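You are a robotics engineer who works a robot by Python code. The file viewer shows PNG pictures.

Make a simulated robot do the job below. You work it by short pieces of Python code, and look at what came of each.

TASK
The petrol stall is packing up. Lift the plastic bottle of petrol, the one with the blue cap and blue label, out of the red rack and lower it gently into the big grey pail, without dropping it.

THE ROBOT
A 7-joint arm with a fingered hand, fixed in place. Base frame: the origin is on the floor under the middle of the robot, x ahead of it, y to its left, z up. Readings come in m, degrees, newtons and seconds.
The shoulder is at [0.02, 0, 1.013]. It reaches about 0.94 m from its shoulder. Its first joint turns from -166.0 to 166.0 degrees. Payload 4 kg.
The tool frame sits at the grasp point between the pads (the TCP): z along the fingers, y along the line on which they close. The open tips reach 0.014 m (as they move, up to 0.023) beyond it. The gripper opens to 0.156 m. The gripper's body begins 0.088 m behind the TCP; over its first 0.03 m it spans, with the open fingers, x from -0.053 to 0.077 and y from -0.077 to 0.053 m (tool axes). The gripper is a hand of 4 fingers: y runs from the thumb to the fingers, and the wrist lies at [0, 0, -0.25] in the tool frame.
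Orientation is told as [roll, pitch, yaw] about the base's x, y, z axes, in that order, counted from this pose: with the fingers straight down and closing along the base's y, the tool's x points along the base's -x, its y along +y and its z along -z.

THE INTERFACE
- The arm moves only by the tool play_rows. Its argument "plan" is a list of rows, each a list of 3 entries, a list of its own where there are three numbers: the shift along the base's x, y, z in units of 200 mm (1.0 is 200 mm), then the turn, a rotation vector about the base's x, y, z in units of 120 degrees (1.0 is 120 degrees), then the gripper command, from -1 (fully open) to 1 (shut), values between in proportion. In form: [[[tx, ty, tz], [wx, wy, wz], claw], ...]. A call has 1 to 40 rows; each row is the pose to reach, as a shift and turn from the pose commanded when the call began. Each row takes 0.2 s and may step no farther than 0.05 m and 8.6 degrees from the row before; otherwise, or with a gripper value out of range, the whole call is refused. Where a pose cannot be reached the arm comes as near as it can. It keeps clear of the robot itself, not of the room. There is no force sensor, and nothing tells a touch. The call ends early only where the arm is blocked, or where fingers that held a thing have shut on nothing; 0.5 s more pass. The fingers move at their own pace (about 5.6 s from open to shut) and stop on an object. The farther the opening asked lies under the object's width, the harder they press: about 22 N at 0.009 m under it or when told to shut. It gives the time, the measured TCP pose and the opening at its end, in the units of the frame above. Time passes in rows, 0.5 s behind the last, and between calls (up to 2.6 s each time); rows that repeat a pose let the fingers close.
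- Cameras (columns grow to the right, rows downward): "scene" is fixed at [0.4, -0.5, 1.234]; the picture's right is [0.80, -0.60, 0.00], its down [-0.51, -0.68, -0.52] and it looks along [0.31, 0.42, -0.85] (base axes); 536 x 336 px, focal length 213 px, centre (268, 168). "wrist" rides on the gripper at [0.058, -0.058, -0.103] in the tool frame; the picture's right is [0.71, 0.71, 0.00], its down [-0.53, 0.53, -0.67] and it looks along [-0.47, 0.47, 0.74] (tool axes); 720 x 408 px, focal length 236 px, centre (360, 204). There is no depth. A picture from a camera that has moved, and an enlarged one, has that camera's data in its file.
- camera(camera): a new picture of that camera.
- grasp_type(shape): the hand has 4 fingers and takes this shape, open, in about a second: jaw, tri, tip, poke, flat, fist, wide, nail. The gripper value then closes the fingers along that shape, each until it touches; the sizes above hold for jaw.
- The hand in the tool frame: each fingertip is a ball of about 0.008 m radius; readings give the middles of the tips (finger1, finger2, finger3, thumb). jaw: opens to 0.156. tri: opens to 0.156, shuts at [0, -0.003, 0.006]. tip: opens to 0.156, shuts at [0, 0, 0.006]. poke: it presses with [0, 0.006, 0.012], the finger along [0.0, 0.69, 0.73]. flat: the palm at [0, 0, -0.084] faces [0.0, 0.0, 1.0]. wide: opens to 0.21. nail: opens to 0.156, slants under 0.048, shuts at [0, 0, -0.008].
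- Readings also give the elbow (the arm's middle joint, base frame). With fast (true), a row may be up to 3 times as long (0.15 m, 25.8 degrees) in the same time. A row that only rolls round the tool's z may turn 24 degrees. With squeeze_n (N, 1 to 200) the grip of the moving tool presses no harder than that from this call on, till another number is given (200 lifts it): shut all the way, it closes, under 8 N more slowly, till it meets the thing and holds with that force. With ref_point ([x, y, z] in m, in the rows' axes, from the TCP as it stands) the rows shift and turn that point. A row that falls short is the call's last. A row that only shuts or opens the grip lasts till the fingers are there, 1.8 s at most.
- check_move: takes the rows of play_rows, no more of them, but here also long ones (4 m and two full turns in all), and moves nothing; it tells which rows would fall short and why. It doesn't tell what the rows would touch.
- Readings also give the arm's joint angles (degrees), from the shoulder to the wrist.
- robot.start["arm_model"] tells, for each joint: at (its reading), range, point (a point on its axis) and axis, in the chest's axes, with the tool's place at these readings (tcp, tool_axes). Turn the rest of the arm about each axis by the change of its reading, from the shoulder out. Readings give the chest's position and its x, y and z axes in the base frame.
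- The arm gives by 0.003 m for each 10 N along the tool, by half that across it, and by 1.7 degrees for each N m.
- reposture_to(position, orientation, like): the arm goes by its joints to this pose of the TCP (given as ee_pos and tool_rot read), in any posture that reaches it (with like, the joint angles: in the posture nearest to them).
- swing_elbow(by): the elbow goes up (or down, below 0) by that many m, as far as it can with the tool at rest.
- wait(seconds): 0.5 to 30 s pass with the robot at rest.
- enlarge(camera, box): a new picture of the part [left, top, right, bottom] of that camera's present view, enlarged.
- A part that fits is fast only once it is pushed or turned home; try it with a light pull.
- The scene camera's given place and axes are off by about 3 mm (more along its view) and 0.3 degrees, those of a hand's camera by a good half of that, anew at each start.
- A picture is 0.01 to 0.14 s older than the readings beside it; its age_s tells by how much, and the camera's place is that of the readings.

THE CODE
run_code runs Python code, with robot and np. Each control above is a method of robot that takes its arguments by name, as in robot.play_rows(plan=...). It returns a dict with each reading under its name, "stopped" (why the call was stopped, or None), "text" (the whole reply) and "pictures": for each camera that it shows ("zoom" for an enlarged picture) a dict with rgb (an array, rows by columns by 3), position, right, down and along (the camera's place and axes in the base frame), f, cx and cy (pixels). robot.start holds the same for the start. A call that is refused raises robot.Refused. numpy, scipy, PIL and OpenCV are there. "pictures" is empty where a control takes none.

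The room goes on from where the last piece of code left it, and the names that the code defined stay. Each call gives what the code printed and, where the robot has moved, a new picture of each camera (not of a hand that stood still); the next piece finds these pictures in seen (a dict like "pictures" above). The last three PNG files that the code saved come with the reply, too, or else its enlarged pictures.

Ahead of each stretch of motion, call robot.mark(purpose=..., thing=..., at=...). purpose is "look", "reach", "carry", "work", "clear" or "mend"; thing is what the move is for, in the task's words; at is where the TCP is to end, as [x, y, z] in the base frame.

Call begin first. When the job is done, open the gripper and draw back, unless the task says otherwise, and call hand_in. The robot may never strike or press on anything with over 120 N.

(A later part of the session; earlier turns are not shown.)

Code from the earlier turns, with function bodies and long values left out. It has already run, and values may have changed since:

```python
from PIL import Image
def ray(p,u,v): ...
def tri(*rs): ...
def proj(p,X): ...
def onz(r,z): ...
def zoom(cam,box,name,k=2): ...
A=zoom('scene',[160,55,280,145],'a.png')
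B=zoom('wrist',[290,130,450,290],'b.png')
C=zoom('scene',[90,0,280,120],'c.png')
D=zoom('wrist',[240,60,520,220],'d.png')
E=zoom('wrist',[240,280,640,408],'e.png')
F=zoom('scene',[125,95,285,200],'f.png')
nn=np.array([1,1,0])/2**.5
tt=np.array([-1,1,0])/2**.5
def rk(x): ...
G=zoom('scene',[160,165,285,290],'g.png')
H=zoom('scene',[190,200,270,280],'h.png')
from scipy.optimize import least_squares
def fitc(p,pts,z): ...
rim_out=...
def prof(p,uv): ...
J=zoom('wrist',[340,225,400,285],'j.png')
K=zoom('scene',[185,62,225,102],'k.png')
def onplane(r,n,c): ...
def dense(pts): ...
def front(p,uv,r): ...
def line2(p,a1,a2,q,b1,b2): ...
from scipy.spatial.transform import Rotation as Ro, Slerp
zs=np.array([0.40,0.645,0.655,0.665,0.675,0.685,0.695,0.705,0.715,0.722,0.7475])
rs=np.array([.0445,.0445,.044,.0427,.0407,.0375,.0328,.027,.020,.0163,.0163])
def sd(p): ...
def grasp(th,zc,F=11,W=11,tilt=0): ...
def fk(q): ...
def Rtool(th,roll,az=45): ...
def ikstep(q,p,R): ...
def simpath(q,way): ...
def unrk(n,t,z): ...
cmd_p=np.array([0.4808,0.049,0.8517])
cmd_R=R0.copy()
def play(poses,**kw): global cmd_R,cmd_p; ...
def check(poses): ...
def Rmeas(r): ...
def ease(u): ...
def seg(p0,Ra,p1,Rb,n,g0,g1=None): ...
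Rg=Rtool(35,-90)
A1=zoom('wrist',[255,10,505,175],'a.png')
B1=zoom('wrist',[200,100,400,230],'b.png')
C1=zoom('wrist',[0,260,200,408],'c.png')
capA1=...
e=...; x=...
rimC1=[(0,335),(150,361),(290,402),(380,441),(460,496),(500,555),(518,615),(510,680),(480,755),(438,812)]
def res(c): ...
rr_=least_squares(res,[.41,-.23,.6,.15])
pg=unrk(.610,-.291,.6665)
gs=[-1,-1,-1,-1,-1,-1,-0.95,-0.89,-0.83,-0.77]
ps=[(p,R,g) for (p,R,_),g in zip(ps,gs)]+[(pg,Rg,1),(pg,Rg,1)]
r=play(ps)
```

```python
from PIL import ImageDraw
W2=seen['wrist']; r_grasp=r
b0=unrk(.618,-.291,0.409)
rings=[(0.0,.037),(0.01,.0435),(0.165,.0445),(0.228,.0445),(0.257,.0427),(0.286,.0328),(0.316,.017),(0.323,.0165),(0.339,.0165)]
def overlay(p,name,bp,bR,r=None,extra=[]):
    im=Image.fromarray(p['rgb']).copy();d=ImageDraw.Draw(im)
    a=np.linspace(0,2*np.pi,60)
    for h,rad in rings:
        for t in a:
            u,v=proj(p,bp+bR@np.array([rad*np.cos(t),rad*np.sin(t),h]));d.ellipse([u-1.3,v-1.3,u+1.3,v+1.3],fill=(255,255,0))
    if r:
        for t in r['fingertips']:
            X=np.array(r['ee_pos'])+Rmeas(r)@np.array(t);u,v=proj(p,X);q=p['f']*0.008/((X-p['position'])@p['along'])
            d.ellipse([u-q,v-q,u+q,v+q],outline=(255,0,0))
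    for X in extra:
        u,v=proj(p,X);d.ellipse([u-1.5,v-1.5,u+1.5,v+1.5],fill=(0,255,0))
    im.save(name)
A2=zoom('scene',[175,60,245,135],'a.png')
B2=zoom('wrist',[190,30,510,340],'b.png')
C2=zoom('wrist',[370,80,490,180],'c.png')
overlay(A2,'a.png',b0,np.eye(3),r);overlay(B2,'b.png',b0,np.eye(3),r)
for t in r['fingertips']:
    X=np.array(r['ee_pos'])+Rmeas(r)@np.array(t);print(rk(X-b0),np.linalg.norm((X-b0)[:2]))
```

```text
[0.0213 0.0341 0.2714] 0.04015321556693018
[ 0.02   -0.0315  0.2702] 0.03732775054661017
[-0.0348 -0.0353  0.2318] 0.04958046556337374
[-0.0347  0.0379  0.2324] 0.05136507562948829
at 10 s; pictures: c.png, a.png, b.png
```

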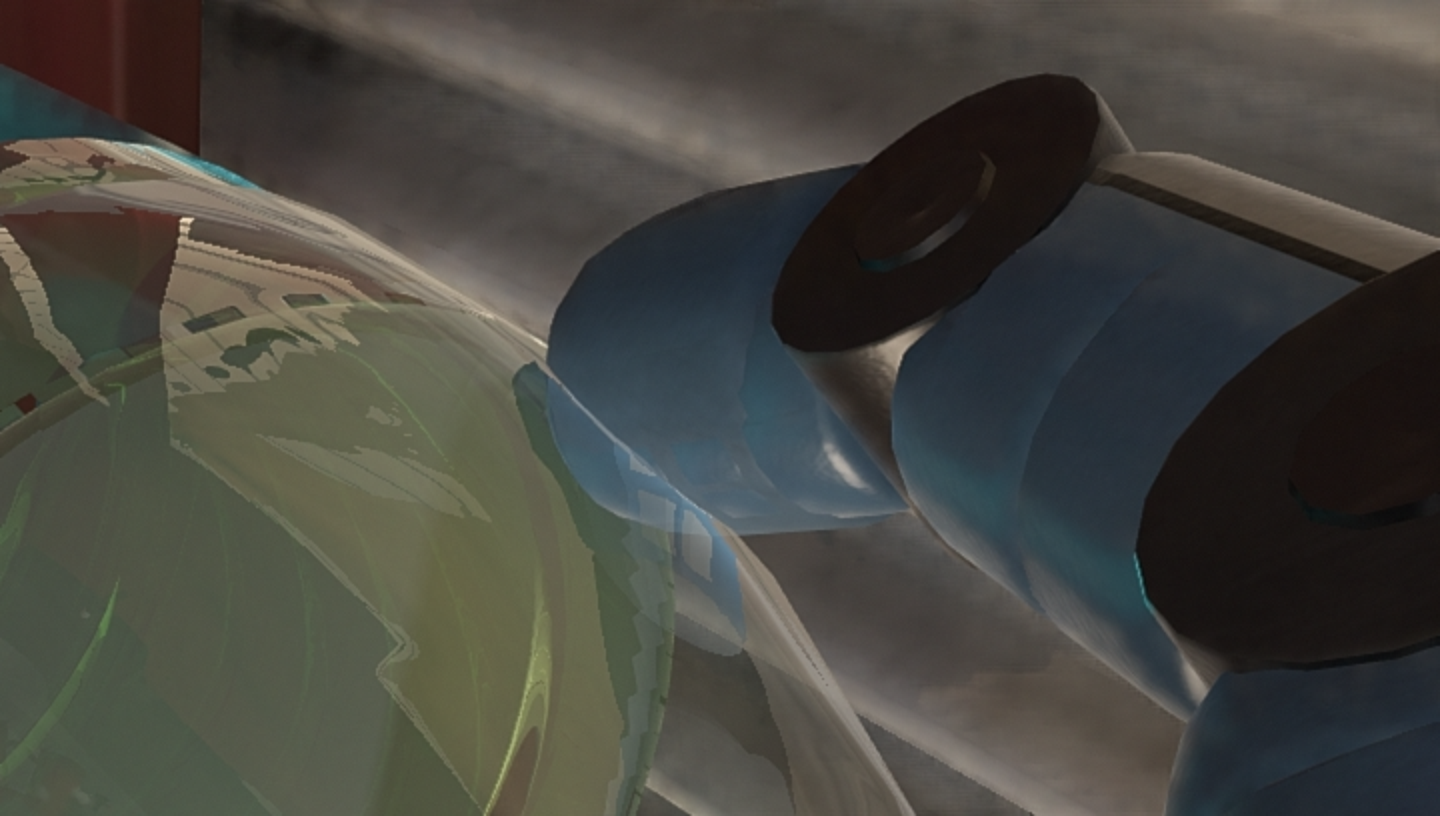

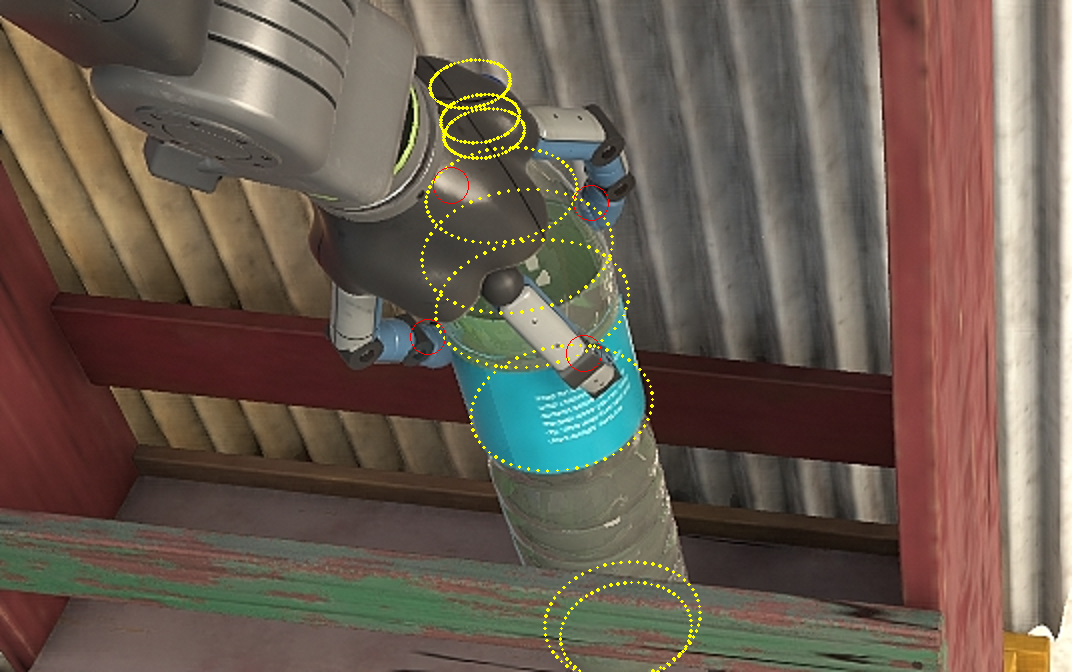

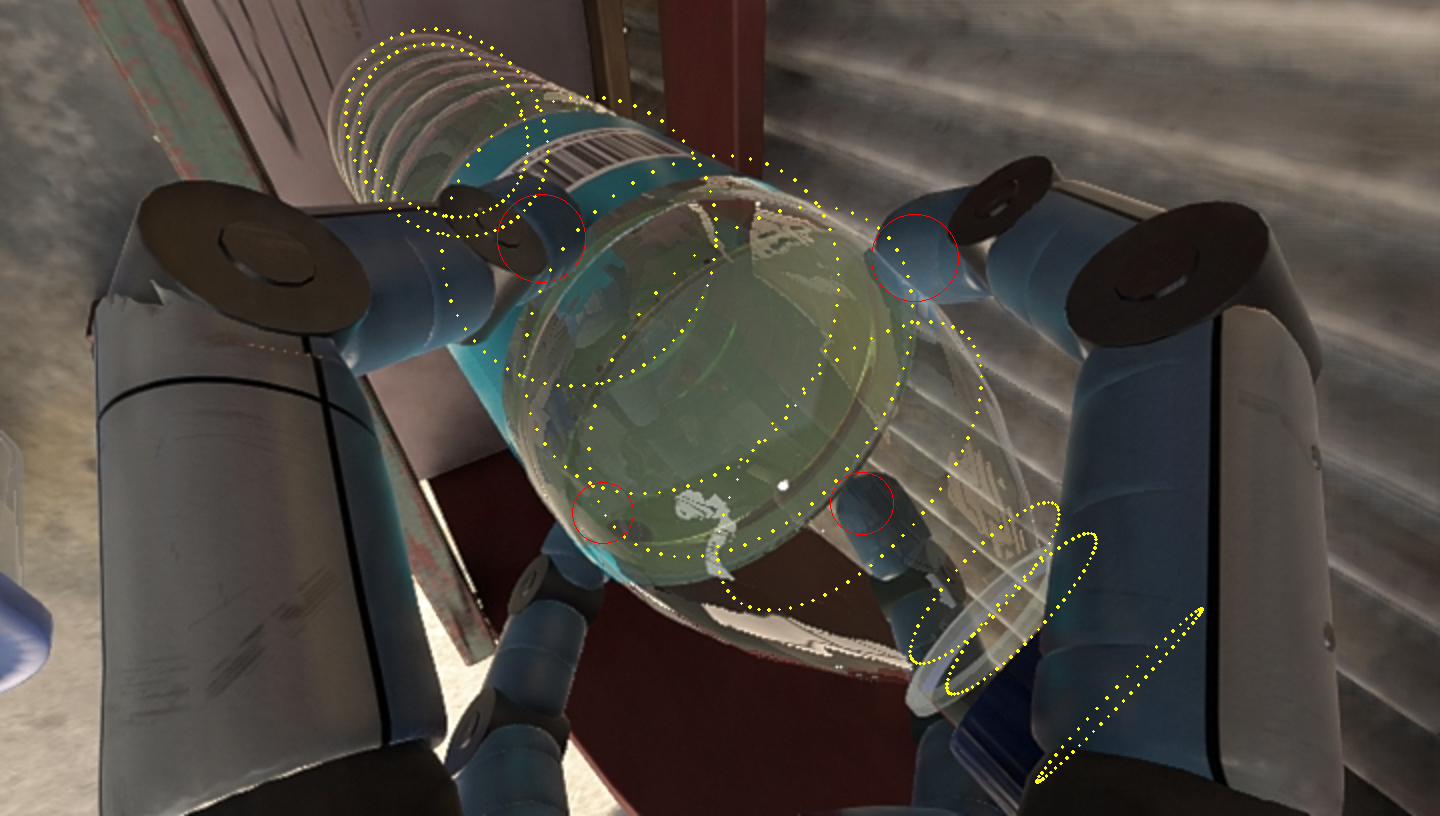

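```python
from scipy.interpolate import PchipInterpolator, CubicSpline
b0=unrk(.617,-.291,0.409)
off=pg-b0   # TCP relative to bottle bottom (bottle frame)
def pose_b(b,phi,yaw=0):
    Rb=(Ro.from_euler('z',yaw,degrees=True)*Ro.from_rotvec(-tt*np.radians(phi))).as_matrix()
    return b+Rb@off,Rb@Rg,Rb
obst={'rail':(.531,.546,.493,.538),'up':(.59,.72,.843,1.1),'uprail':(.55,.72,.93,1.01),'back':(.698,.72,.40,.55),'shelf':(.538,.72,.38,.409)}
def clear(b,phi):
    p,R,Rb=pose_b(b,phi);pts=[]
    for h in np.linspace(0,0.339,50):
        for sg in(-1,1): pts.append((b+Rb@(sg*nn*np.interp(h+.409,zs,rs)+[0,0,h]),0))
    for e in ([1,0],[0,1],[-1,0],[0,-1]):
        for rad,z,q in((.05,.006,.01),(.06,-.01,.011),(.075,-.04,.012),(.042,-.09,.017)): pts.append((p+R@np.array([e[0]*rad,e[1]*rad,z]),q))
    for z,q in((-.13,.045),(-.18,.045),(-.25,.06)): pts.append((p+R@np.array([0,0,z]),q))
    out={}
    for k,(n0,n1,z0,z1) in obst.items():
        out[k]=round(float(min(np.hypot(max(n0-rk(x)[0],0,rk(x)[0]-n1),max(z0-x[2],0,x[2]-z1))-q for x,q in pts)),3)
    return out
for n_,z_,ph in[(.617,.409,0),(.62,.431,3),(.625,.48,10),(.612,.535,14),(.598,.57,14),(.55,.60,12),(.48,.625,8)]:
    print(n_,z_,ph,clear(unrk(n_,-.291,z_),ph))
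pail=np.array([0.4085,-0.231,0.247])
robot.mark(purpose='carry',thing='plastic bottle of petrol',at=[0.425,-0.215,0.505])
p1,R1,Rb1=pose_b(unrk(.62,-.291,.431),3)
r=play(seg(cmd_p,cmd_R,p1,R1,5,1))
A3=zoom('scene',[175,60,245,135],'a.png')
B3=zoom('wrist',[190,30,510,340],'b.png')
```

```text
0.617 0.409 0 {'rail': 0.026, 'up': 0.043, 'uprail': 0.042, 'back': 0.036, 'shelf': 0.0}
0.62 0.431 3 {'rail': 0.024, 'up': 0.043, 'uprail': 0.054, 'back': 0.034, 'shelf': 0.02}
0.625 0.48 10 {'rail': 0.023, 'up': 0.027, 'uprail': 0.08, 'back': 0.029, 'shelf': 0.063}
0.612 0.535 14 {'rail': 0.019, 'up': 0.023, 'uprail': 0.062, 'back': 0.043, 'shelf': 0.115}
0.598 0.57 14 {'rail': 0.023, 'up': 0.017, 'uprail': 0.033, 'back': 0.065, 'shelf': 0.15}
0.55 0.6 12 {'rail': 0.058, 'up': 0.045, 'uprail': 0.043, 'back': 0.12, 'shelf': 0.184}
0.48 0.625 8 {'rail': 0.093, 'up': 0.095, 'uprail': 0.076, 'back': 0.192, 'shelf': 0.223}
clock: 11.1
ee_pos: [0.6305, 0.2188, 0.6871]
tool_rot: [28.8, 25.7, -83.6]
width: 0.0823
shape: jaw
fingertips: [[0.0445, -0.0001, 0.0064], [-0.0014, 0.0436, 0.0065], [-0.0515, -0.0006, 0.0055], [0.0003, -0.0511, 0.0061]]
joint angles: [6.5, 58.0, 24.4, 93.1, 62.9, 5.0, -60.0]
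elbow: [0.3142, -0.0169, 1.1564]
joints allow a turn about the tool's z of: [240.0, -240.0]
chest position: [-0.0004, 0.0004, 1.013]
chest axes: [[1.0, 0.0, -0.0002], [0.0, 1.0, -0.0001], [0.0002, 0.0001, 1.0]]
stopped None err [ 0.0008  0.0006 -0.0007] rot err [-0.0173  0.15   -0.31  ]
at 11 s; pictures: scene, wrist, a.png, b.png
```

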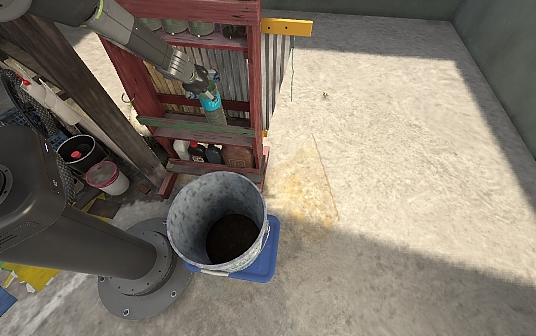

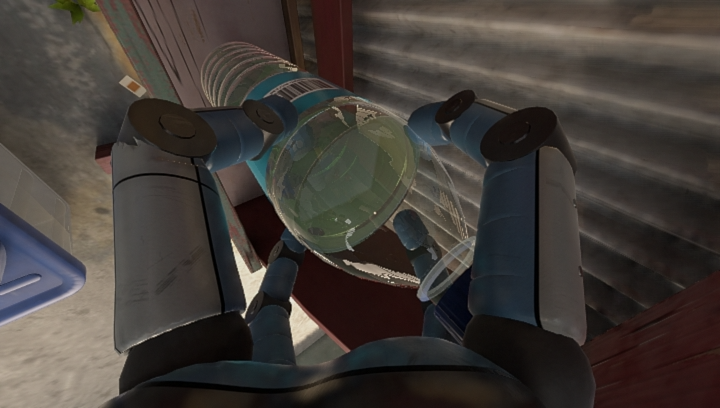

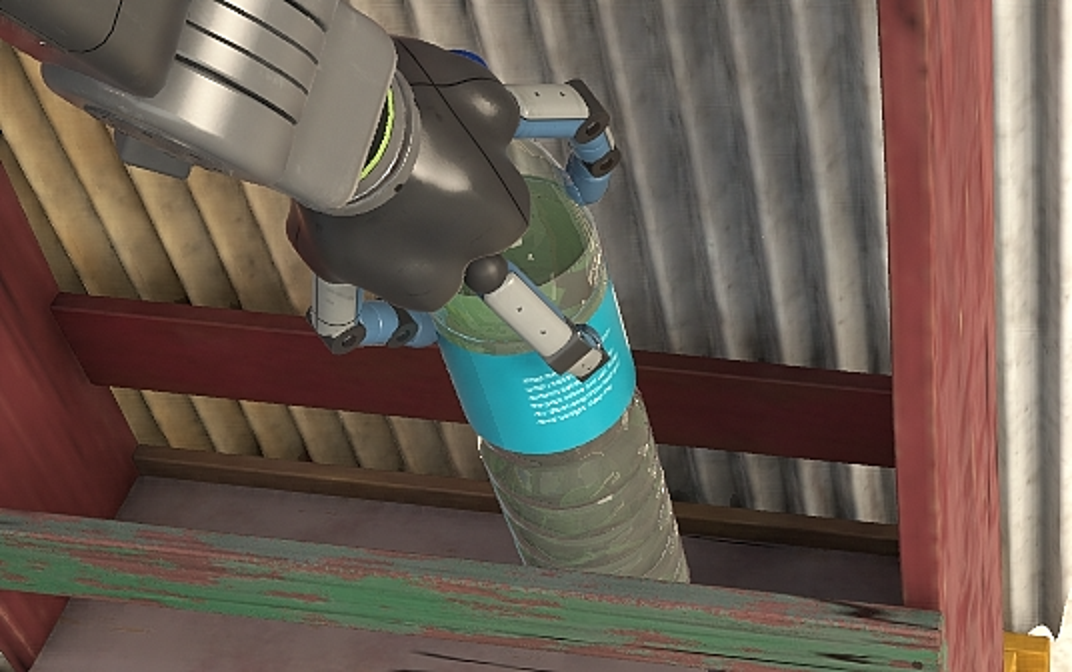

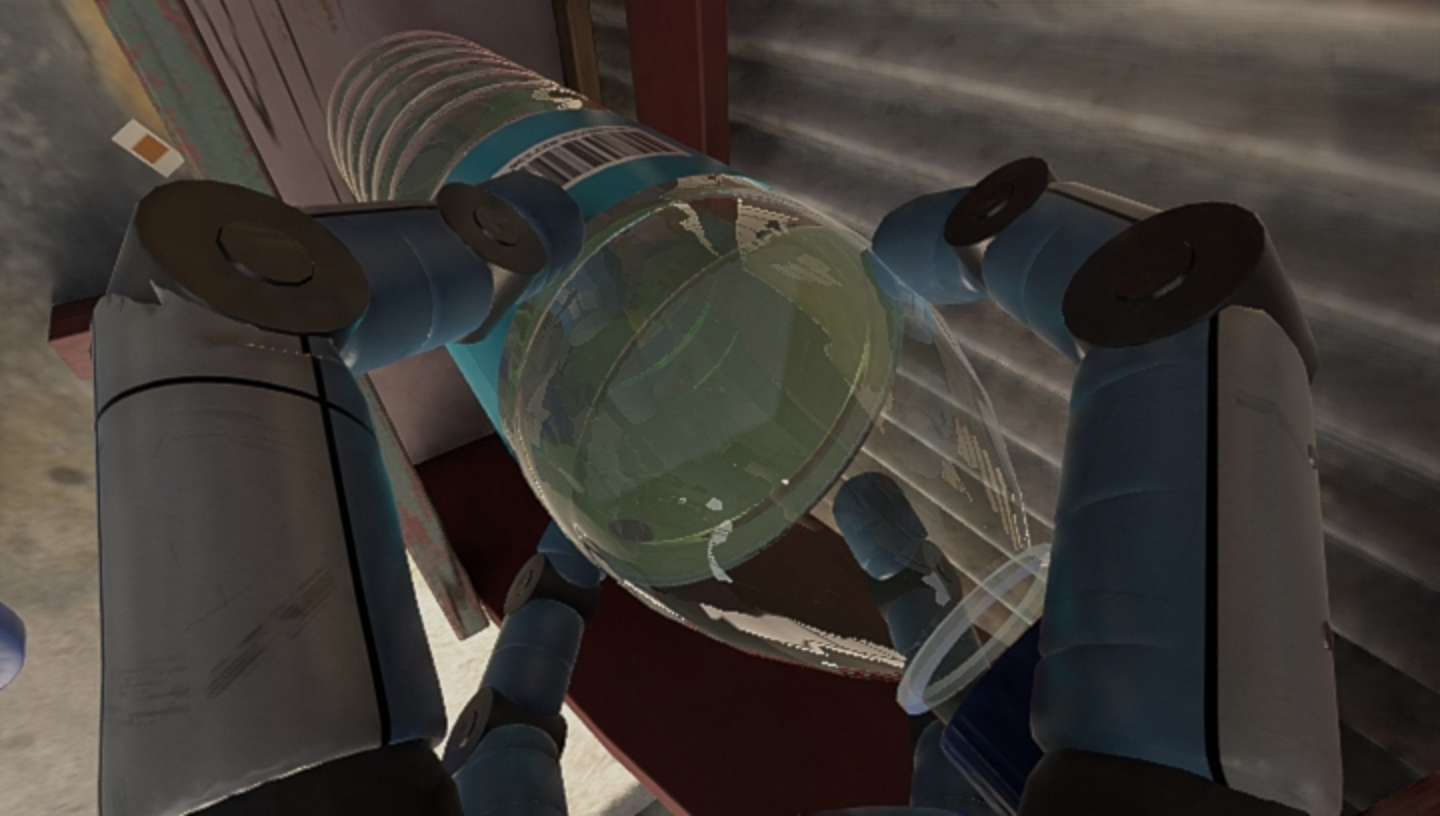

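```python
def path(keys,n):
    ks=np.array(keys,float);T=ks[:,0]
    cs=CubicSpline(T,ks[:,1:],bc_type='clamped')
    return [cs(t) for t in np.linspace(T[0],T[-1],n+1)[1:]]
yaw=-25
dirv=np.array([np.cos(np.radians(45+yaw)),np.sin(np.radians(45+yaw)),0])
tgt=pail+0.03*dirv
keys=[(0,*unrk(.62,-.291,.431),3,0),(7,*unrk(.626,-.291,.48),10.5,0),(11.5,*unrk(.613,-.291,.535),14.5,0),(14.5,*unrk(.594,-.291,.572),14.5,0),(18,*unrk(.545,-.294,.61),12,-1),(22,*unrk(.45,-.315,.645),7,-5),
      (28,*unrk(.275,-.40,.662),2,-16),(34,*(tgt[:2]+[0.004,0.018]),.635,0,-24),(40,*tgt[:2],.585,0,yaw)]
pt=path(keys,40);q=np.array(r['joint angles']);poses=[];pp=cmd_p
for i,k in enumerate(pt):
    p,R,Rb=pose_b(k[:3],k[3],k[4]);poses.append((p,R,1));q=ikstep(q,p,R)
    print(i,rk(k[:3]),np.round(k[3:],1),min(clear(k[:3],k[3]).values()),round(np.linalg.norm(k[:2]-pail[:2]),3),round(np.linalg.norm(p-pp),3),np.round(q));pp=p
check(poses)
for z in (.5,.4,.3,.247):
    p,R,_=pose_b(np.r_[tgt[:2],z],0,yaw);q=simpath(q,[(p,R)])
```

```text
0 [ 0.6204 -0.291   0.4323] [3.3 0. ] 0.021 0.521 0.001 [  8.  58.  26.  94.  63.   4. -61.]
1 [ 0.6215 -0.291   0.4361] [3.9 0. ] 0.024 0.522 0.004 [ 11.  58.  29.  95.  63.   3. -63.]
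2 [ 0.6229 -0.291   0.4419] [5. 0.] 0.024 0.523 0.006 [ 15.  59.  33.  96.  62.   1. -65.]
3 [ 0.6244 -0.291   0.4495] [6.2 0. ] 0.024 0.524 0.008 [ 19.  60.  38.  98.  60.  -2. -67.]
4 [ 0.6256 -0.291   0.4586] [7.7 0. ] 0.024 0.525 0.01 [ 24.  62.  43. 100.  58.  -4. -69.]
5 [ 0.6262 -0.291   0.4689] [9.1 0. ] 0.024 0.526 0.011 [ 29.  63.  48. 102.  55.  -6. -69.]
6 [ 0.626 -0.291  0.48 ] [10.5  0. ] 0.024 0.526 0.012 [ 33.  64.  51. 105.  53.  -8. -69.]
7 [ 0.6247 -0.291   0.4917] [11.7 -0. ] 0.023 0.525 0.012 [ 36.  64.  54. 107.  51.  -9. -69.]
8 [ 0.6223 -0.291   0.5038] [12.8 -0. ] 0.022 0.522 0.013 [ 39.  64.  56. 109.  49.  -9. -69.]
9 [ 0.6191 -0.291   0.5161] [13.7 -0. ] 0.022 0.519 0.013 [ 41.  64.  58. 111.  49.  -9. -69.]
10 [ 0.6152 -0.291   0.5287] [14.3 -0. ] 0.02 0.516 0.014 [ 44.  62.  59. 113.  49.  -9. -69.]
11 [ 0.6107 -0.291   0.5413] [14.7  0. ] 0.019 0.511 0.014 [ 45.  60.  60. 114.  49.  -8. -69.]
12 [ 0.6053 -0.2909  0.5538] [14.8  0. ] 0.017 0.506 0.014 [ 46.  58.  61. 116.  51.  -7. -68.]
13 [ 0.5983 -0.2909  0.5661] [14.6  0. ] 0.019 0.5 0.014 [ 47.  54.  61. 117.  52.  -5. -68.]
14 [ 0.589  -0.2911  0.5778] [14.3 -0. ] 0.024 0.491 0.014 [ 48.  50.  61. 118.  54.  -3. -67.]
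15 [ 0.5771 -0.2915  0.589 ] [13.7 -0.2] 0.029 0.479 0.015 [ 48.  46.  60. 120.  56.  -1. -66.]
16 [ 0.5624 -0.2924  0.5997] [13.  -0.5] 0.037 0.465 0.016 [ 49.  41.  59. 121.  57.   2. -64.]
17 [ 0.545 -0.294  0.61 ] [12. -1.] 0.043 0.448 0.017 [ 49.  35.  57. 123.  58.   6. -62.]
18 [ 0.5248 -0.2966  0.6199] [10.8 -1.7] 0.051 0.429 0.019 [ 50.  30.  56. 124.  59.  10. -59.]
19 [ 0.5021 -0.3006  0.6292] [ 9.6 -2.6] 0.061 0.406 0.02 [ 50.  24.  54. 125.  58.  14. -56.]
20 [ 0.4771 -0.3066  0.6377] [ 8.3 -3.7] 0.075 0.381 0.022 [ 51.  19.  52. 127.  58.  18. -53.]
21 [ 0.45  -0.315  0.645] [ 7. -5.] 0.092 0.352 0.024 [ 53.  15.  51. 128.  57.  22. -51.]
22 [ 0.4212 -0.3262  0.6509] [ 5.9 -6.6] 0.114 0.321 0.027 [ 56.  11.  50. 129.  56.  25. -50.]
23 [ 0.3913 -0.3396  0.6556] [ 4.9 -8.3] 0.138 0.289 0.029 [ 59.   8.  48. 129.  55.  29. -50.]
24 [ 0.361  -0.3545  0.6589] [  4.  -10.2] 0.164 0.255 0.03 [ 61.   6.  46. 129.  54.  31. -50.]
25 [ 0.331 -0.37   0.661] [  3.3 -12.2] 0.19 0.221 0.031 [ 63.   5.  44. 129.  53.  34. -50.]
26 [ 0.3021 -0.3854  0.662 ] [  2.6 -14.1] 0.216 0.189 0.03 [ 66.   5.  42. 129.  51.  36. -50.]
27 [ 0.275 -0.4    0.662] [  2. -16.] 0.241 0.158 0.029 [ 67.   5.  40. 128.  49.  37. -50.]
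28 [ 0.2502 -0.4131  0.6609] [  1.5 -17.8] 0.263 0.131 0.026 [ 69.   6.  38. 127.  48.  38. -50.]
29 [ 0.2281 -0.4245  0.6587] [  1.  -19.4] 0.284 0.106 0.023 [ 70.   7.  37. 127.  47.  38. -50.]
30 [ 0.2087 -0.4344  0.6552] [  0.7 -20.9] 0.302 0.085 0.021 [ 71.   8.  35. 126.  45.  38. -50.]
31 [ 0.1922 -0.4428  0.6502] [  0.4 -22.2] 0.315 0.067 0.018 [ 72.   9.  34. 125.  44.  38. -50.]
32 [ 0.1787 -0.4496  0.6435] [  0.2 -23.2] 0.325 0.053 0.016 [ 73.  10.  34. 125.  44.  38. -51.]
33 [ 0.1683 -0.455   0.635 ] [  0. -24.] 0.333 0.043 0.014 [ 73.  12.  33. 124.  44.  37. -52.]
34 [ 0.161  -0.4589  0.6247] [ -0.1 -24.5] 0.337 0.036 0.013 [ 74.  14.  32. 124.  44.  35. -53.]
35 [ 0.1564 -0.4617  0.6136] [ -0.1 -24.8] 0.339 0.032 0.012 [ 74.  16.  32. 124.  44.  34. -54.]
36 [ 0.1539 -0.4634  0.6029] [ -0.1 -25. ] 0.339 0.031 0.011 [ 74.  17.  32. 124.  44.  32. -56.]
37 [ 0.1528 -0.4644  0.5937] [ -0.1 -25. ] 0.338 0.03 0.009 [ 74.  19.  32. 124.  44.  31. -57.]
38 [ 0.1526 -0.4648  0.5874] [ -0. -25.] 0.337 0.03 0.006 [ 74.  20.  32. 125.  45.  30. -58.]
39 [ 0.1527 -0.4649  0.585 ] [ -0. -25.] 0.337 0.03 0.002 [ 74.  20.  32. 125.  45.  30. -58.]
every row is in reach
fingertips at the last pose, as now bent (base frame): [[0.446, -0.183, 0.855], [0.468, -0.243, 0.854], [0.418, -0.267, 0.816], [0.394, -0.198, 0.816]]
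   [ 77.  36.  35. 124.  48.  18. -70.] elbow [ 0.0907 -0.205   1.2588] wrist [ 0.0163 -0.4012  0.9625]
   [ 81.  57.  38. 119.  47.   5. -82.] elbow [ 0.0886 -0.2823  1.1647] wrist [ 0.0163 -0.4012  0.8625]
   [ 83.  77.  37. 109.  41.  -2. -88.] elbow [ 0.0837 -0.3184  1.0579] wrist [ 0.0162 -0.4012  0.7625]
   [ 82.  86.  36. 102.  38.  -2. -91.] elbow [ 0.0846 -0.3213  1.0051] wrist [ 0.0162 -0.4012  0.7095]
at 11 s; pictures: scene, wrist
```

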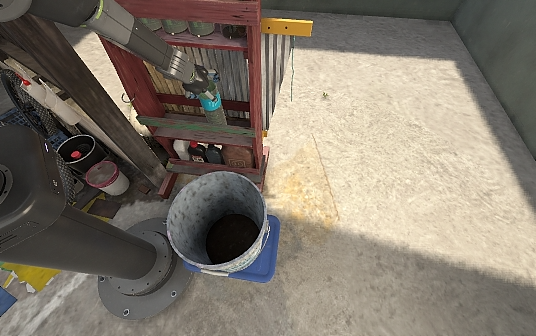

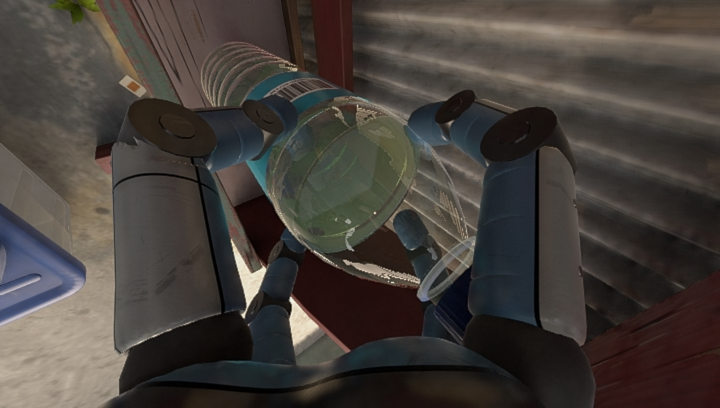

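```python
pf=pose_b(tgt,0,yaw)[0]
robot.mark(purpose='carry',thing='plastic bottle of petrol',at=[float(v) for v in pf])
r=play(poses)
A4=zoom('scene',[110,130,300,300],'a.png')
B4=zoom('wrist',[190,30,510,340],'b.png')
C4=zoom('wrist',[110,0,400,170],'c.png')
```

```text
clock: 19.5
ee_pos: [0.431, -0.2236, 0.8414]
tool_rot: [26.4, 24.0, -109.5]
width: 0.0823
shape: jaw
fingertips: [[0.0445, -0.0001, 0.0064], [-0.0003, 0.0434, 0.006], [-0.0515, -0.0006, 0.0055], [0.0003, -0.0511, 0.0061]]
joint angles: [74.2, 20.6, 32.1, 124.6, 45.5, 29.7, -58.5]
elbow: [0.0773, -0.134, 1.3069]
joints allow a turn about the tool's z of: [240.0, -200.0]
chest position: [-0.0005, 0.0002, 1.013]
chest axes: [[1.0, 0.0, -0.0001], [0.0, 1.0, 0.0001], [0.0001, -0.0001, 1.0]]
stopped None err [ 0.0009 -0.0005 -0.0011] rot err [-0.0173 -0.0887 -0.2013]
at 19 s; pictures: scene, wrist, a.png, b.png, c.png
```

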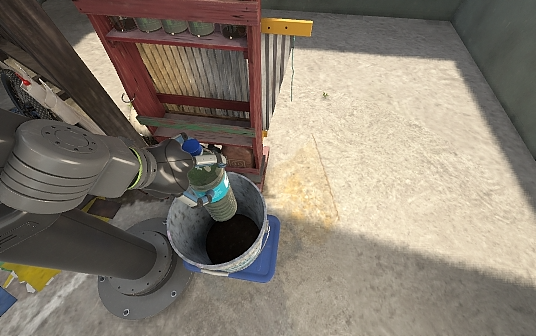

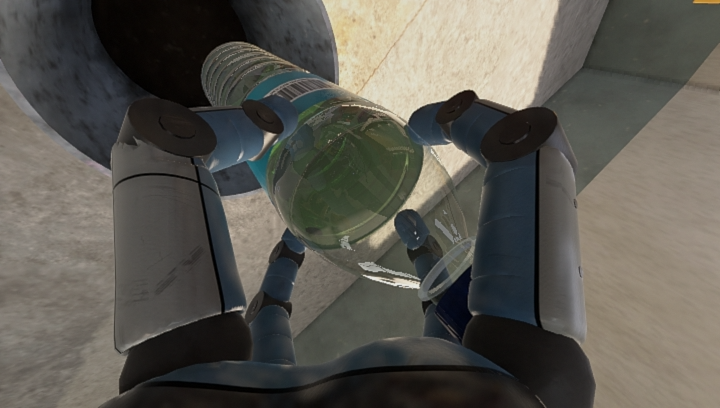

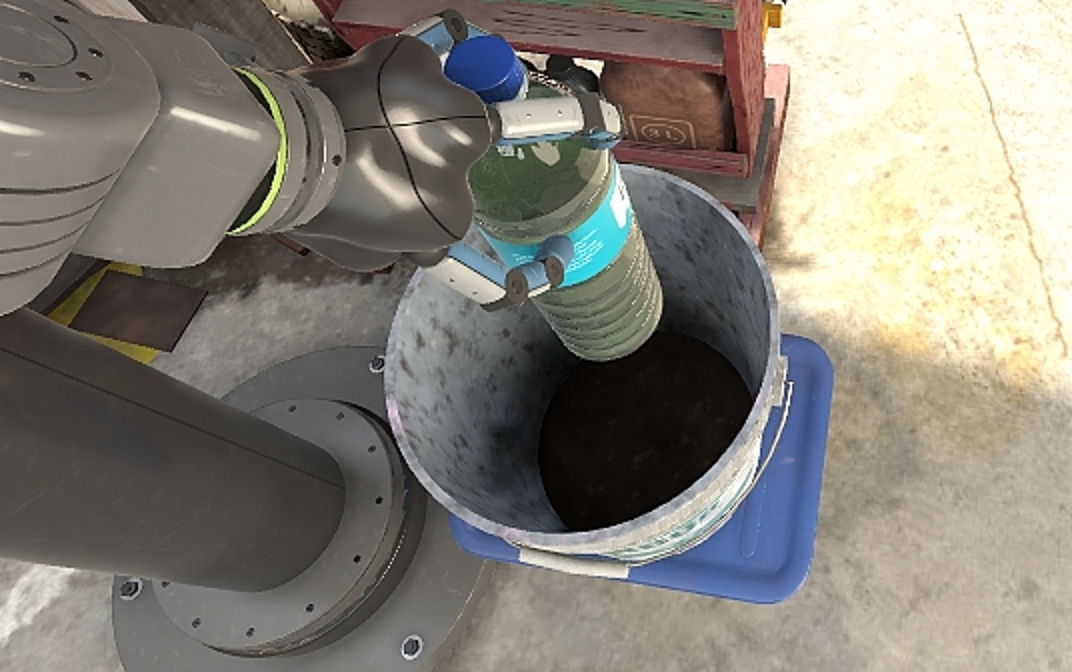

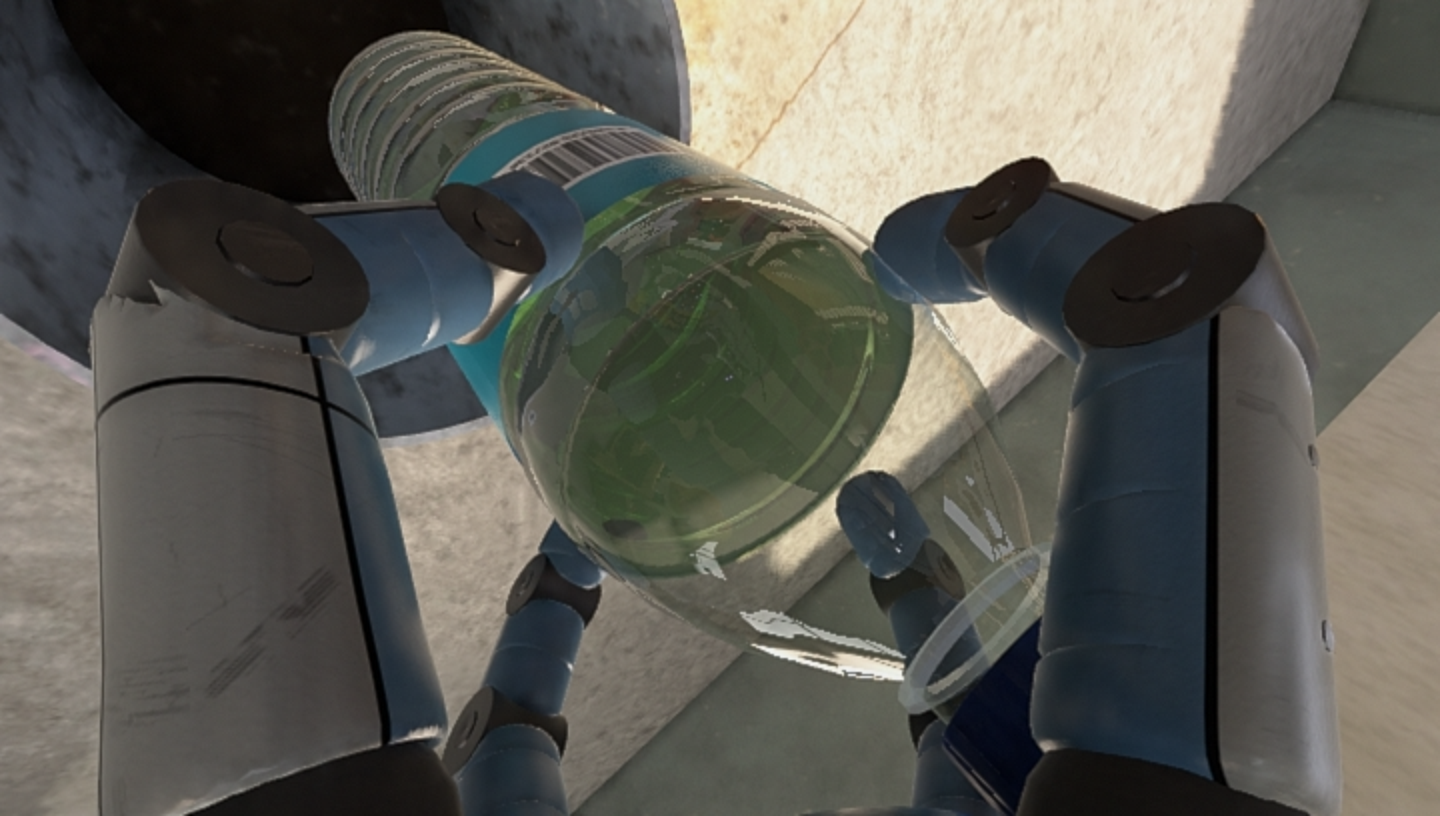

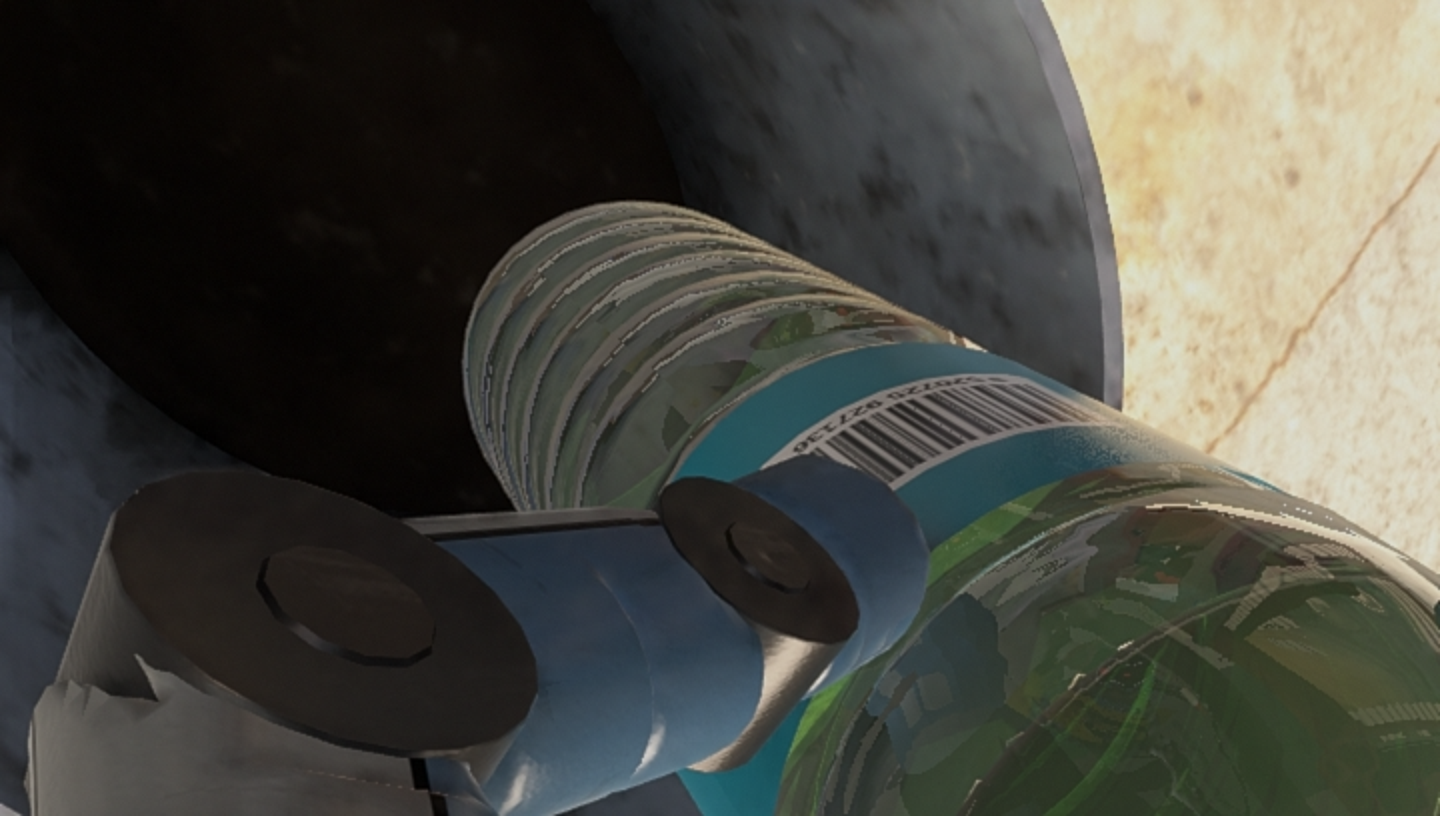

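```python
W4=seen['wrist']
def gam(p,name,g=0.55):
    Image.fromarray((255*(p['rgb']/255.)**g).astype(np.uint8)).save(name)
D4=zoom('wrist',[0,0,360,204],'d.png');gam(D4,'d.png')
E4=zoom('wrist',[70,0,270,113],'e.png');gam(E4,'e.png',0.45)
H4=zoom('scene',[195,205,270,270],'h.png');gam(H4,'h.png',0.5)
```

```text
at 19 s; pictures: d.png, e.png, h.png
```

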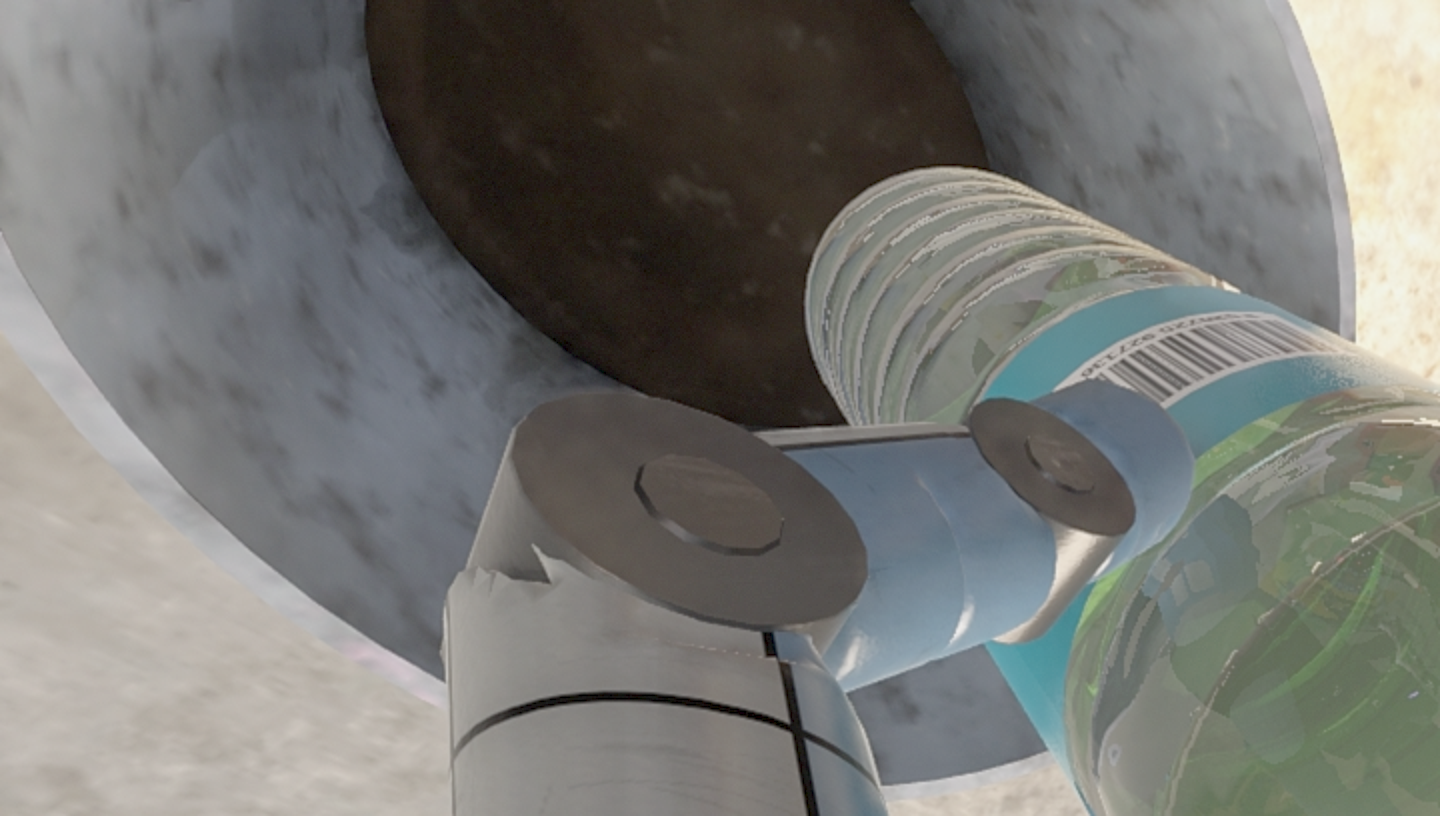

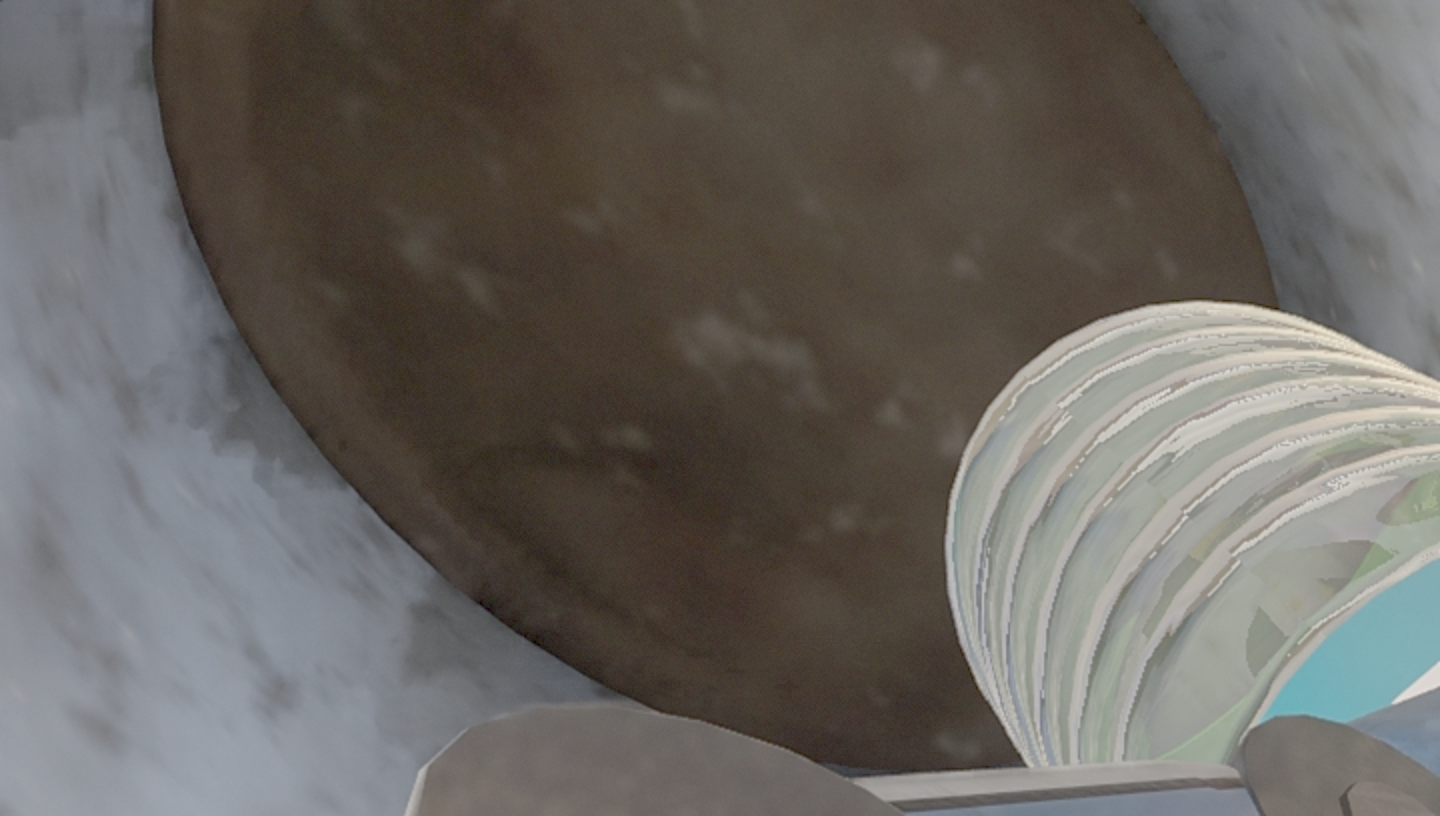

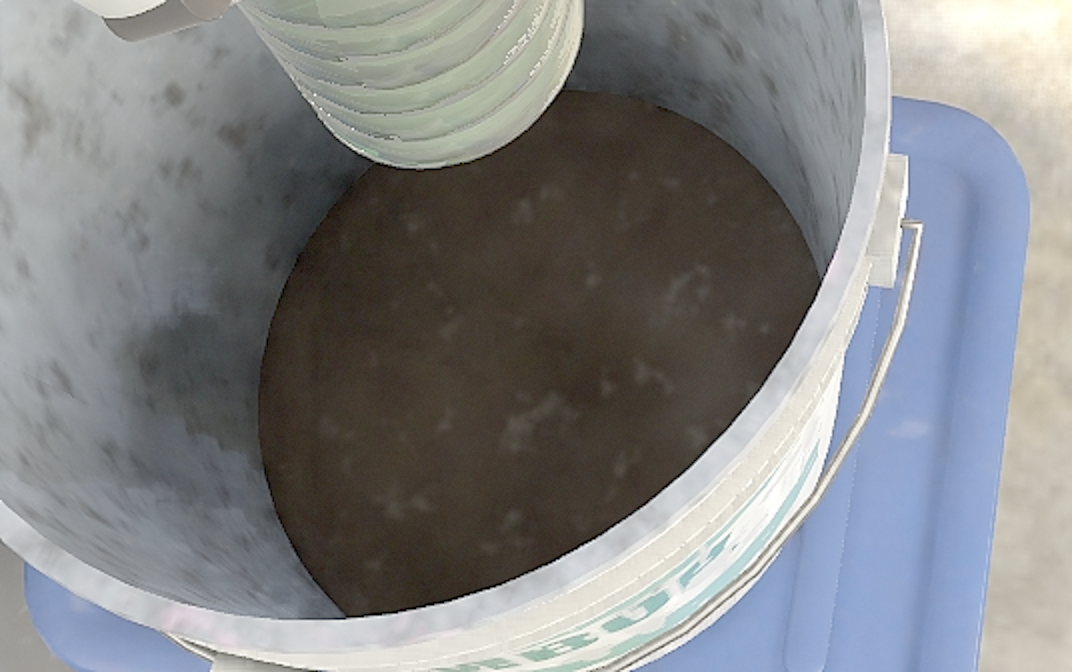

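```python
botE=[(153,20),(157,100),(183,205),(235,325),(310,438),(400,538),(500,620),(600,683),(1135,8),(1185,78),(1230,160),(1262,245),(1277,300),(860,768)]
botH=[(590,91),(660,106),(725,143),(780,198),(815,262),(370,168),(320,226),(280,300),(260,385),(263,465),(290,545),(338,608)]
rimD_in=[(2,238),(60,335),(125,420),(200,505),(310,597),(430,675),(890,783),(970,773),(1040,754),(1270,8),(1305,100),(1330,200),(1340,300)]
rimD_out=[(2,338),(75,425),(170,525),(280,612),(400,688),(900,798),(1045,768),(1290,8),(1325,100),(1347,200),(1356,300)]
for z in (0.23,0.24,0.25,0.26): print(z,fitc(E4,botE,z),fitc(H4,botH,z))
for z in (0.6,0.61): print(z,fitc(D4,rimD_out,z),fitc(D4,rimD_in,z))
grp={}
for p in (A,C,F,G,H,K,H4,A4): grp[id(p)]=-1
for p in (B,D,E,J): grp[id(p)]=0
for p in (A1,B1,C1): grp[id(p)]=1
for p in (B2,): grp[id(p)]=2
for p in (D4,E4): grp[id(p)]=3
ptobs={'cap':[(A1,(1189,630)),(J,(705,601)),(K,(499,146))],
 'railBT':[(B1,(745,703)),(D,(146,509)),(F,(857,214)),(B2,(497,652))],'railFT':[(B1,(695,723)),(D,(134,479)),(B2,(470,665))],'railFB':[(B1,(630,636)),(D,(164,421)),(F,(857,270))],
 'shelfFR':[(B1,(538,432)),(D,(263,353)),(F,(836,331))],'shelfBR':[(B1,(970,297)),(D,(317,624))],'shelfFL':[(F,(207,259)),(D,(1335,354))],
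 'lowrail':[(B1,(360,211)),(D,(319,194)),(F,(877,488))],'lowrailL':[(F,(305,417)),(D,(1196,192))],'upFL':[(C,(93,203)),(E,(1407,574))],
 's1':[(E4,(963,265)),(H4,(592,280))],'s2':[(E4,(628,436)),(H4,(445,420))]}
for k in ('s1','s2'): print(k,tri(*[ray(p,*a) for p,a in ptobs[k]]))
for q_ in [(963,265),(628,436),(890,410),(845,518),(710,340),(920,65),(475,285),(960,745)]: print(q_,proj(H4,onz(ray(E4,*q_),0.247)))
```

```text
0.23 (array([ 0.4111, -0.2264,  0.1285]), np.float64(0.00027487106158233243)) (array([ 0.4102, -0.2238,  0.1262]), np.float64(0.0005435624113491744))
0.24 (array([ 0.4101, -0.2256,  0.1267]), np.float64(0.0002709296928109506)) (array([ 0.4101, -0.2266,  0.1249]), np.float64(0.0005381484432299688))
0.25 (array([ 0.4092, -0.2247,  0.1248]), np.float64(0.0002669883240069698)) (array([ 0.41  , -0.2293,  0.1237]), np.float64(0.000532734474771715))
0.26 (array([ 0.4083, -0.2238,  0.123 ]), np.float64(0.00026304695517000154)) (array([ 0.4099, -0.2321,  0.1224]), np.float64(0.0005273205065913084))
0.6 (array([ 0.4095, -0.2266,  0.1554]), np.float64(0.0007841243377323392)) (array([ 0.4097, -0.2263,  0.1487]), np.float64(0.0006435861227715722))
0.61 (array([ 0.4075, -0.2247,  0.1507]), np.float64(0.0007601742970342606)) (array([ 0.4077, -0.2245,  0.1442]), np.float64(0.0006239286359226992))
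s1 (array([ 0.4466, -0.2043,  0.2322]), [9.688972349843926e-05, 9.688972349846764e-05])
s2 (array([ 0.3639, -0.2513,  0.352 ]), [0.0031281220568743864, 0.0031281220568743873])
(963, 265) [583.2896 272.2628]
(628, 436) [502.3183 511.4954]
(890, 410) [597.3514 378.2543]
(845, 518) [612.5264 458.6557]
(710, 340) [508.0563 423.9755]
(920, 65) [514.4719 204.0191]
(475, 285) [411.4121 495.8726]
(960, 745) [746.7848 542.2369]
at 19 s; pictures: none, as the robot has not moved
```

```python
for i,(a,b) in enumerate([((963,265),(592,280)),((628,436),(512,519)),((890,410),(606,385)),((845,518),(621,465)),((920,65),(523,209)),((475,285),(420,504))]):
    ptobs['s%d'%(i+1)]=[(E4,a),(H4,b)]
circ=[('rim',G,rim_out),('rim',C1,rimC1),('rim',D4,rimD_out),('bot',E4,botE),('bot',H4,botH)]
def BA(ng=4):
    names=list(ptobs)
    X0=np.concatenate([tri(*[ray(p,*a) for p,a in ptobs[k]])[0] for k in names])
    nc=12+6*ng
    def cam(p,x):
        g=grp[id(p)];M=np.array([p['right'],p['down'],p['along']]).T
        e=x[:6] if g<0 else x[6:12]+x[12+6*g:18+6*g]
        M2=M@Ro.from_rotvec(e[3:]).as_matrix()
        return dict(position=p['position']+M@e[:3],right=M2[:,0],down=M2[:,1],along=M2[:,2],f=p['f'],cx=p['cx'],cy=p['cy'])
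    sig=np.r_[.002,.002,.004,[np.radians(.22)]*3,.0012,.0012,.0024,[np.radians(.14)]*3,np.tile(np.r_[[.0005]*3,[np.radians(.08)]*3],ng)]
    def f(x):
        out=list(x[:nc]/sig);c=x[nc:nc+6];X=x[nc+6:].reshape(-1,3);d=dict(zip(names,X))
        for k in names:
            for p,a in ptobs[k]: out+=list((proj(cam(p,x),d[k])-a)/p['f']/0.0015)
            if k[0]=='s' and k[1].isdigit(): out.append((d[k][2]-c[4])/0.001)
        for k in('shelfBR','shelfFL'): out.append((d[k][2]-d['shelfFR'][2])/0.001)
        for k,p,pts in circ:
            z,rad=(c[2],c[3]) if k=='rim' else (c[4],c[5]);pc=cam(p,x)
            out+=[(np.linalg.norm(onz(ray(pc,*a),z)[:2]-c[:2])-rad)/0.001 for a in pts]
        return np.array(out)
    o=least_squares(f,np.r_[np.zeros(nc),.409,-.227,.607,.151,.24,.126,X0],loss='soft_l1',x_scale=0.002)
    sd_=np.sqrt(np.diag(np.linalg.inv(o.jac.T@o.jac)))
    print('cost',o.cost,len(o.fun),'cams',o.x[:12]/sig[:12]);print('pail',o.x[nc:nc+6],sd_[nc:nc+6])
    for k,X,e in zip(names,o.x[nc+6:].reshape(-1,3),sd_[nc+6:].reshape(-1,3)):print(k,rk(X),e[2].round(4))
    return o,cam
o,camf=BA()
# bottle pose in hand now
Rn=Rmeas(r);Rb_now=Rn@Rmeas(r_grasp).T;b_now=np.array(r['ee_pos'])+Rb_now@(unrk(.617,-.292,.409)-np.array(r_grasp['ee_pos']))
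print(b_now)
pa=camf(A4,o.x);pa['rgb']=A4['rgb'];overlay(pa,'a.png',b_now,Rb_now,r)
grp[id(B4)]=3;pb=camf(B4,o.x);pb['rgb']=B4['rgb'];overlay(pb,'b.png',b_now,Rb_now,r)
```

```text
cost 16.327893271714768 187 cams [ 0.0276 -1.2117  0.5557  0.6325 -1.1543 -0.0376  0.6995  0.4919  1.2992
 -0.1578  0.3618 -0.157 ]
pail [ 0.4097 -0.2265  0.6101  0.1505  0.2624  0.1224] [0.0012 0.0011 0.0025 0.0005 0.0054 0.0008]
cap [ 0.6128 -0.29    0.7506] 0.0024
railBT [ 0.5444 -0.4881  0.5449] 0.0027
railFT [ 0.5311 -0.4892  0.5438] 0.0028
railFB [ 0.53   -0.4893  0.5005] 0.0032
shelfFR [ 0.5372 -0.4679  0.4196] 0.0037
shelfBR [ 0.6925 -0.4692  0.4197] 0.0038
shelfFL [0.5367 0.0292 0.4196] 0.0038
lowrail [ 0.5396 -0.486   0.1891] 0.0056
lowrailL [0.5357 0.0441 0.196 ] 0.0108
upFL [0.6139 0.0284 0.8496] 0.0035
s1 [ 0.1688 -0.4598  0.2623] 0.0055
s2 [ 0.0684 -0.4481  0.2622] 0.0055
s3 [ 0.1261 -0.4754  0.2623] 0.0055
s4 [ 0.0953 -0.4886  0.2623] 0.0055
s5 [ 0.1939 -0.4231  0.2624] 0.0055
s6 [ 0.069  -0.4095  0.2623] 0.0055
[ 0.4403 -0.2226  0.5835]
at 19 s; pictures: a.png, b.png
```

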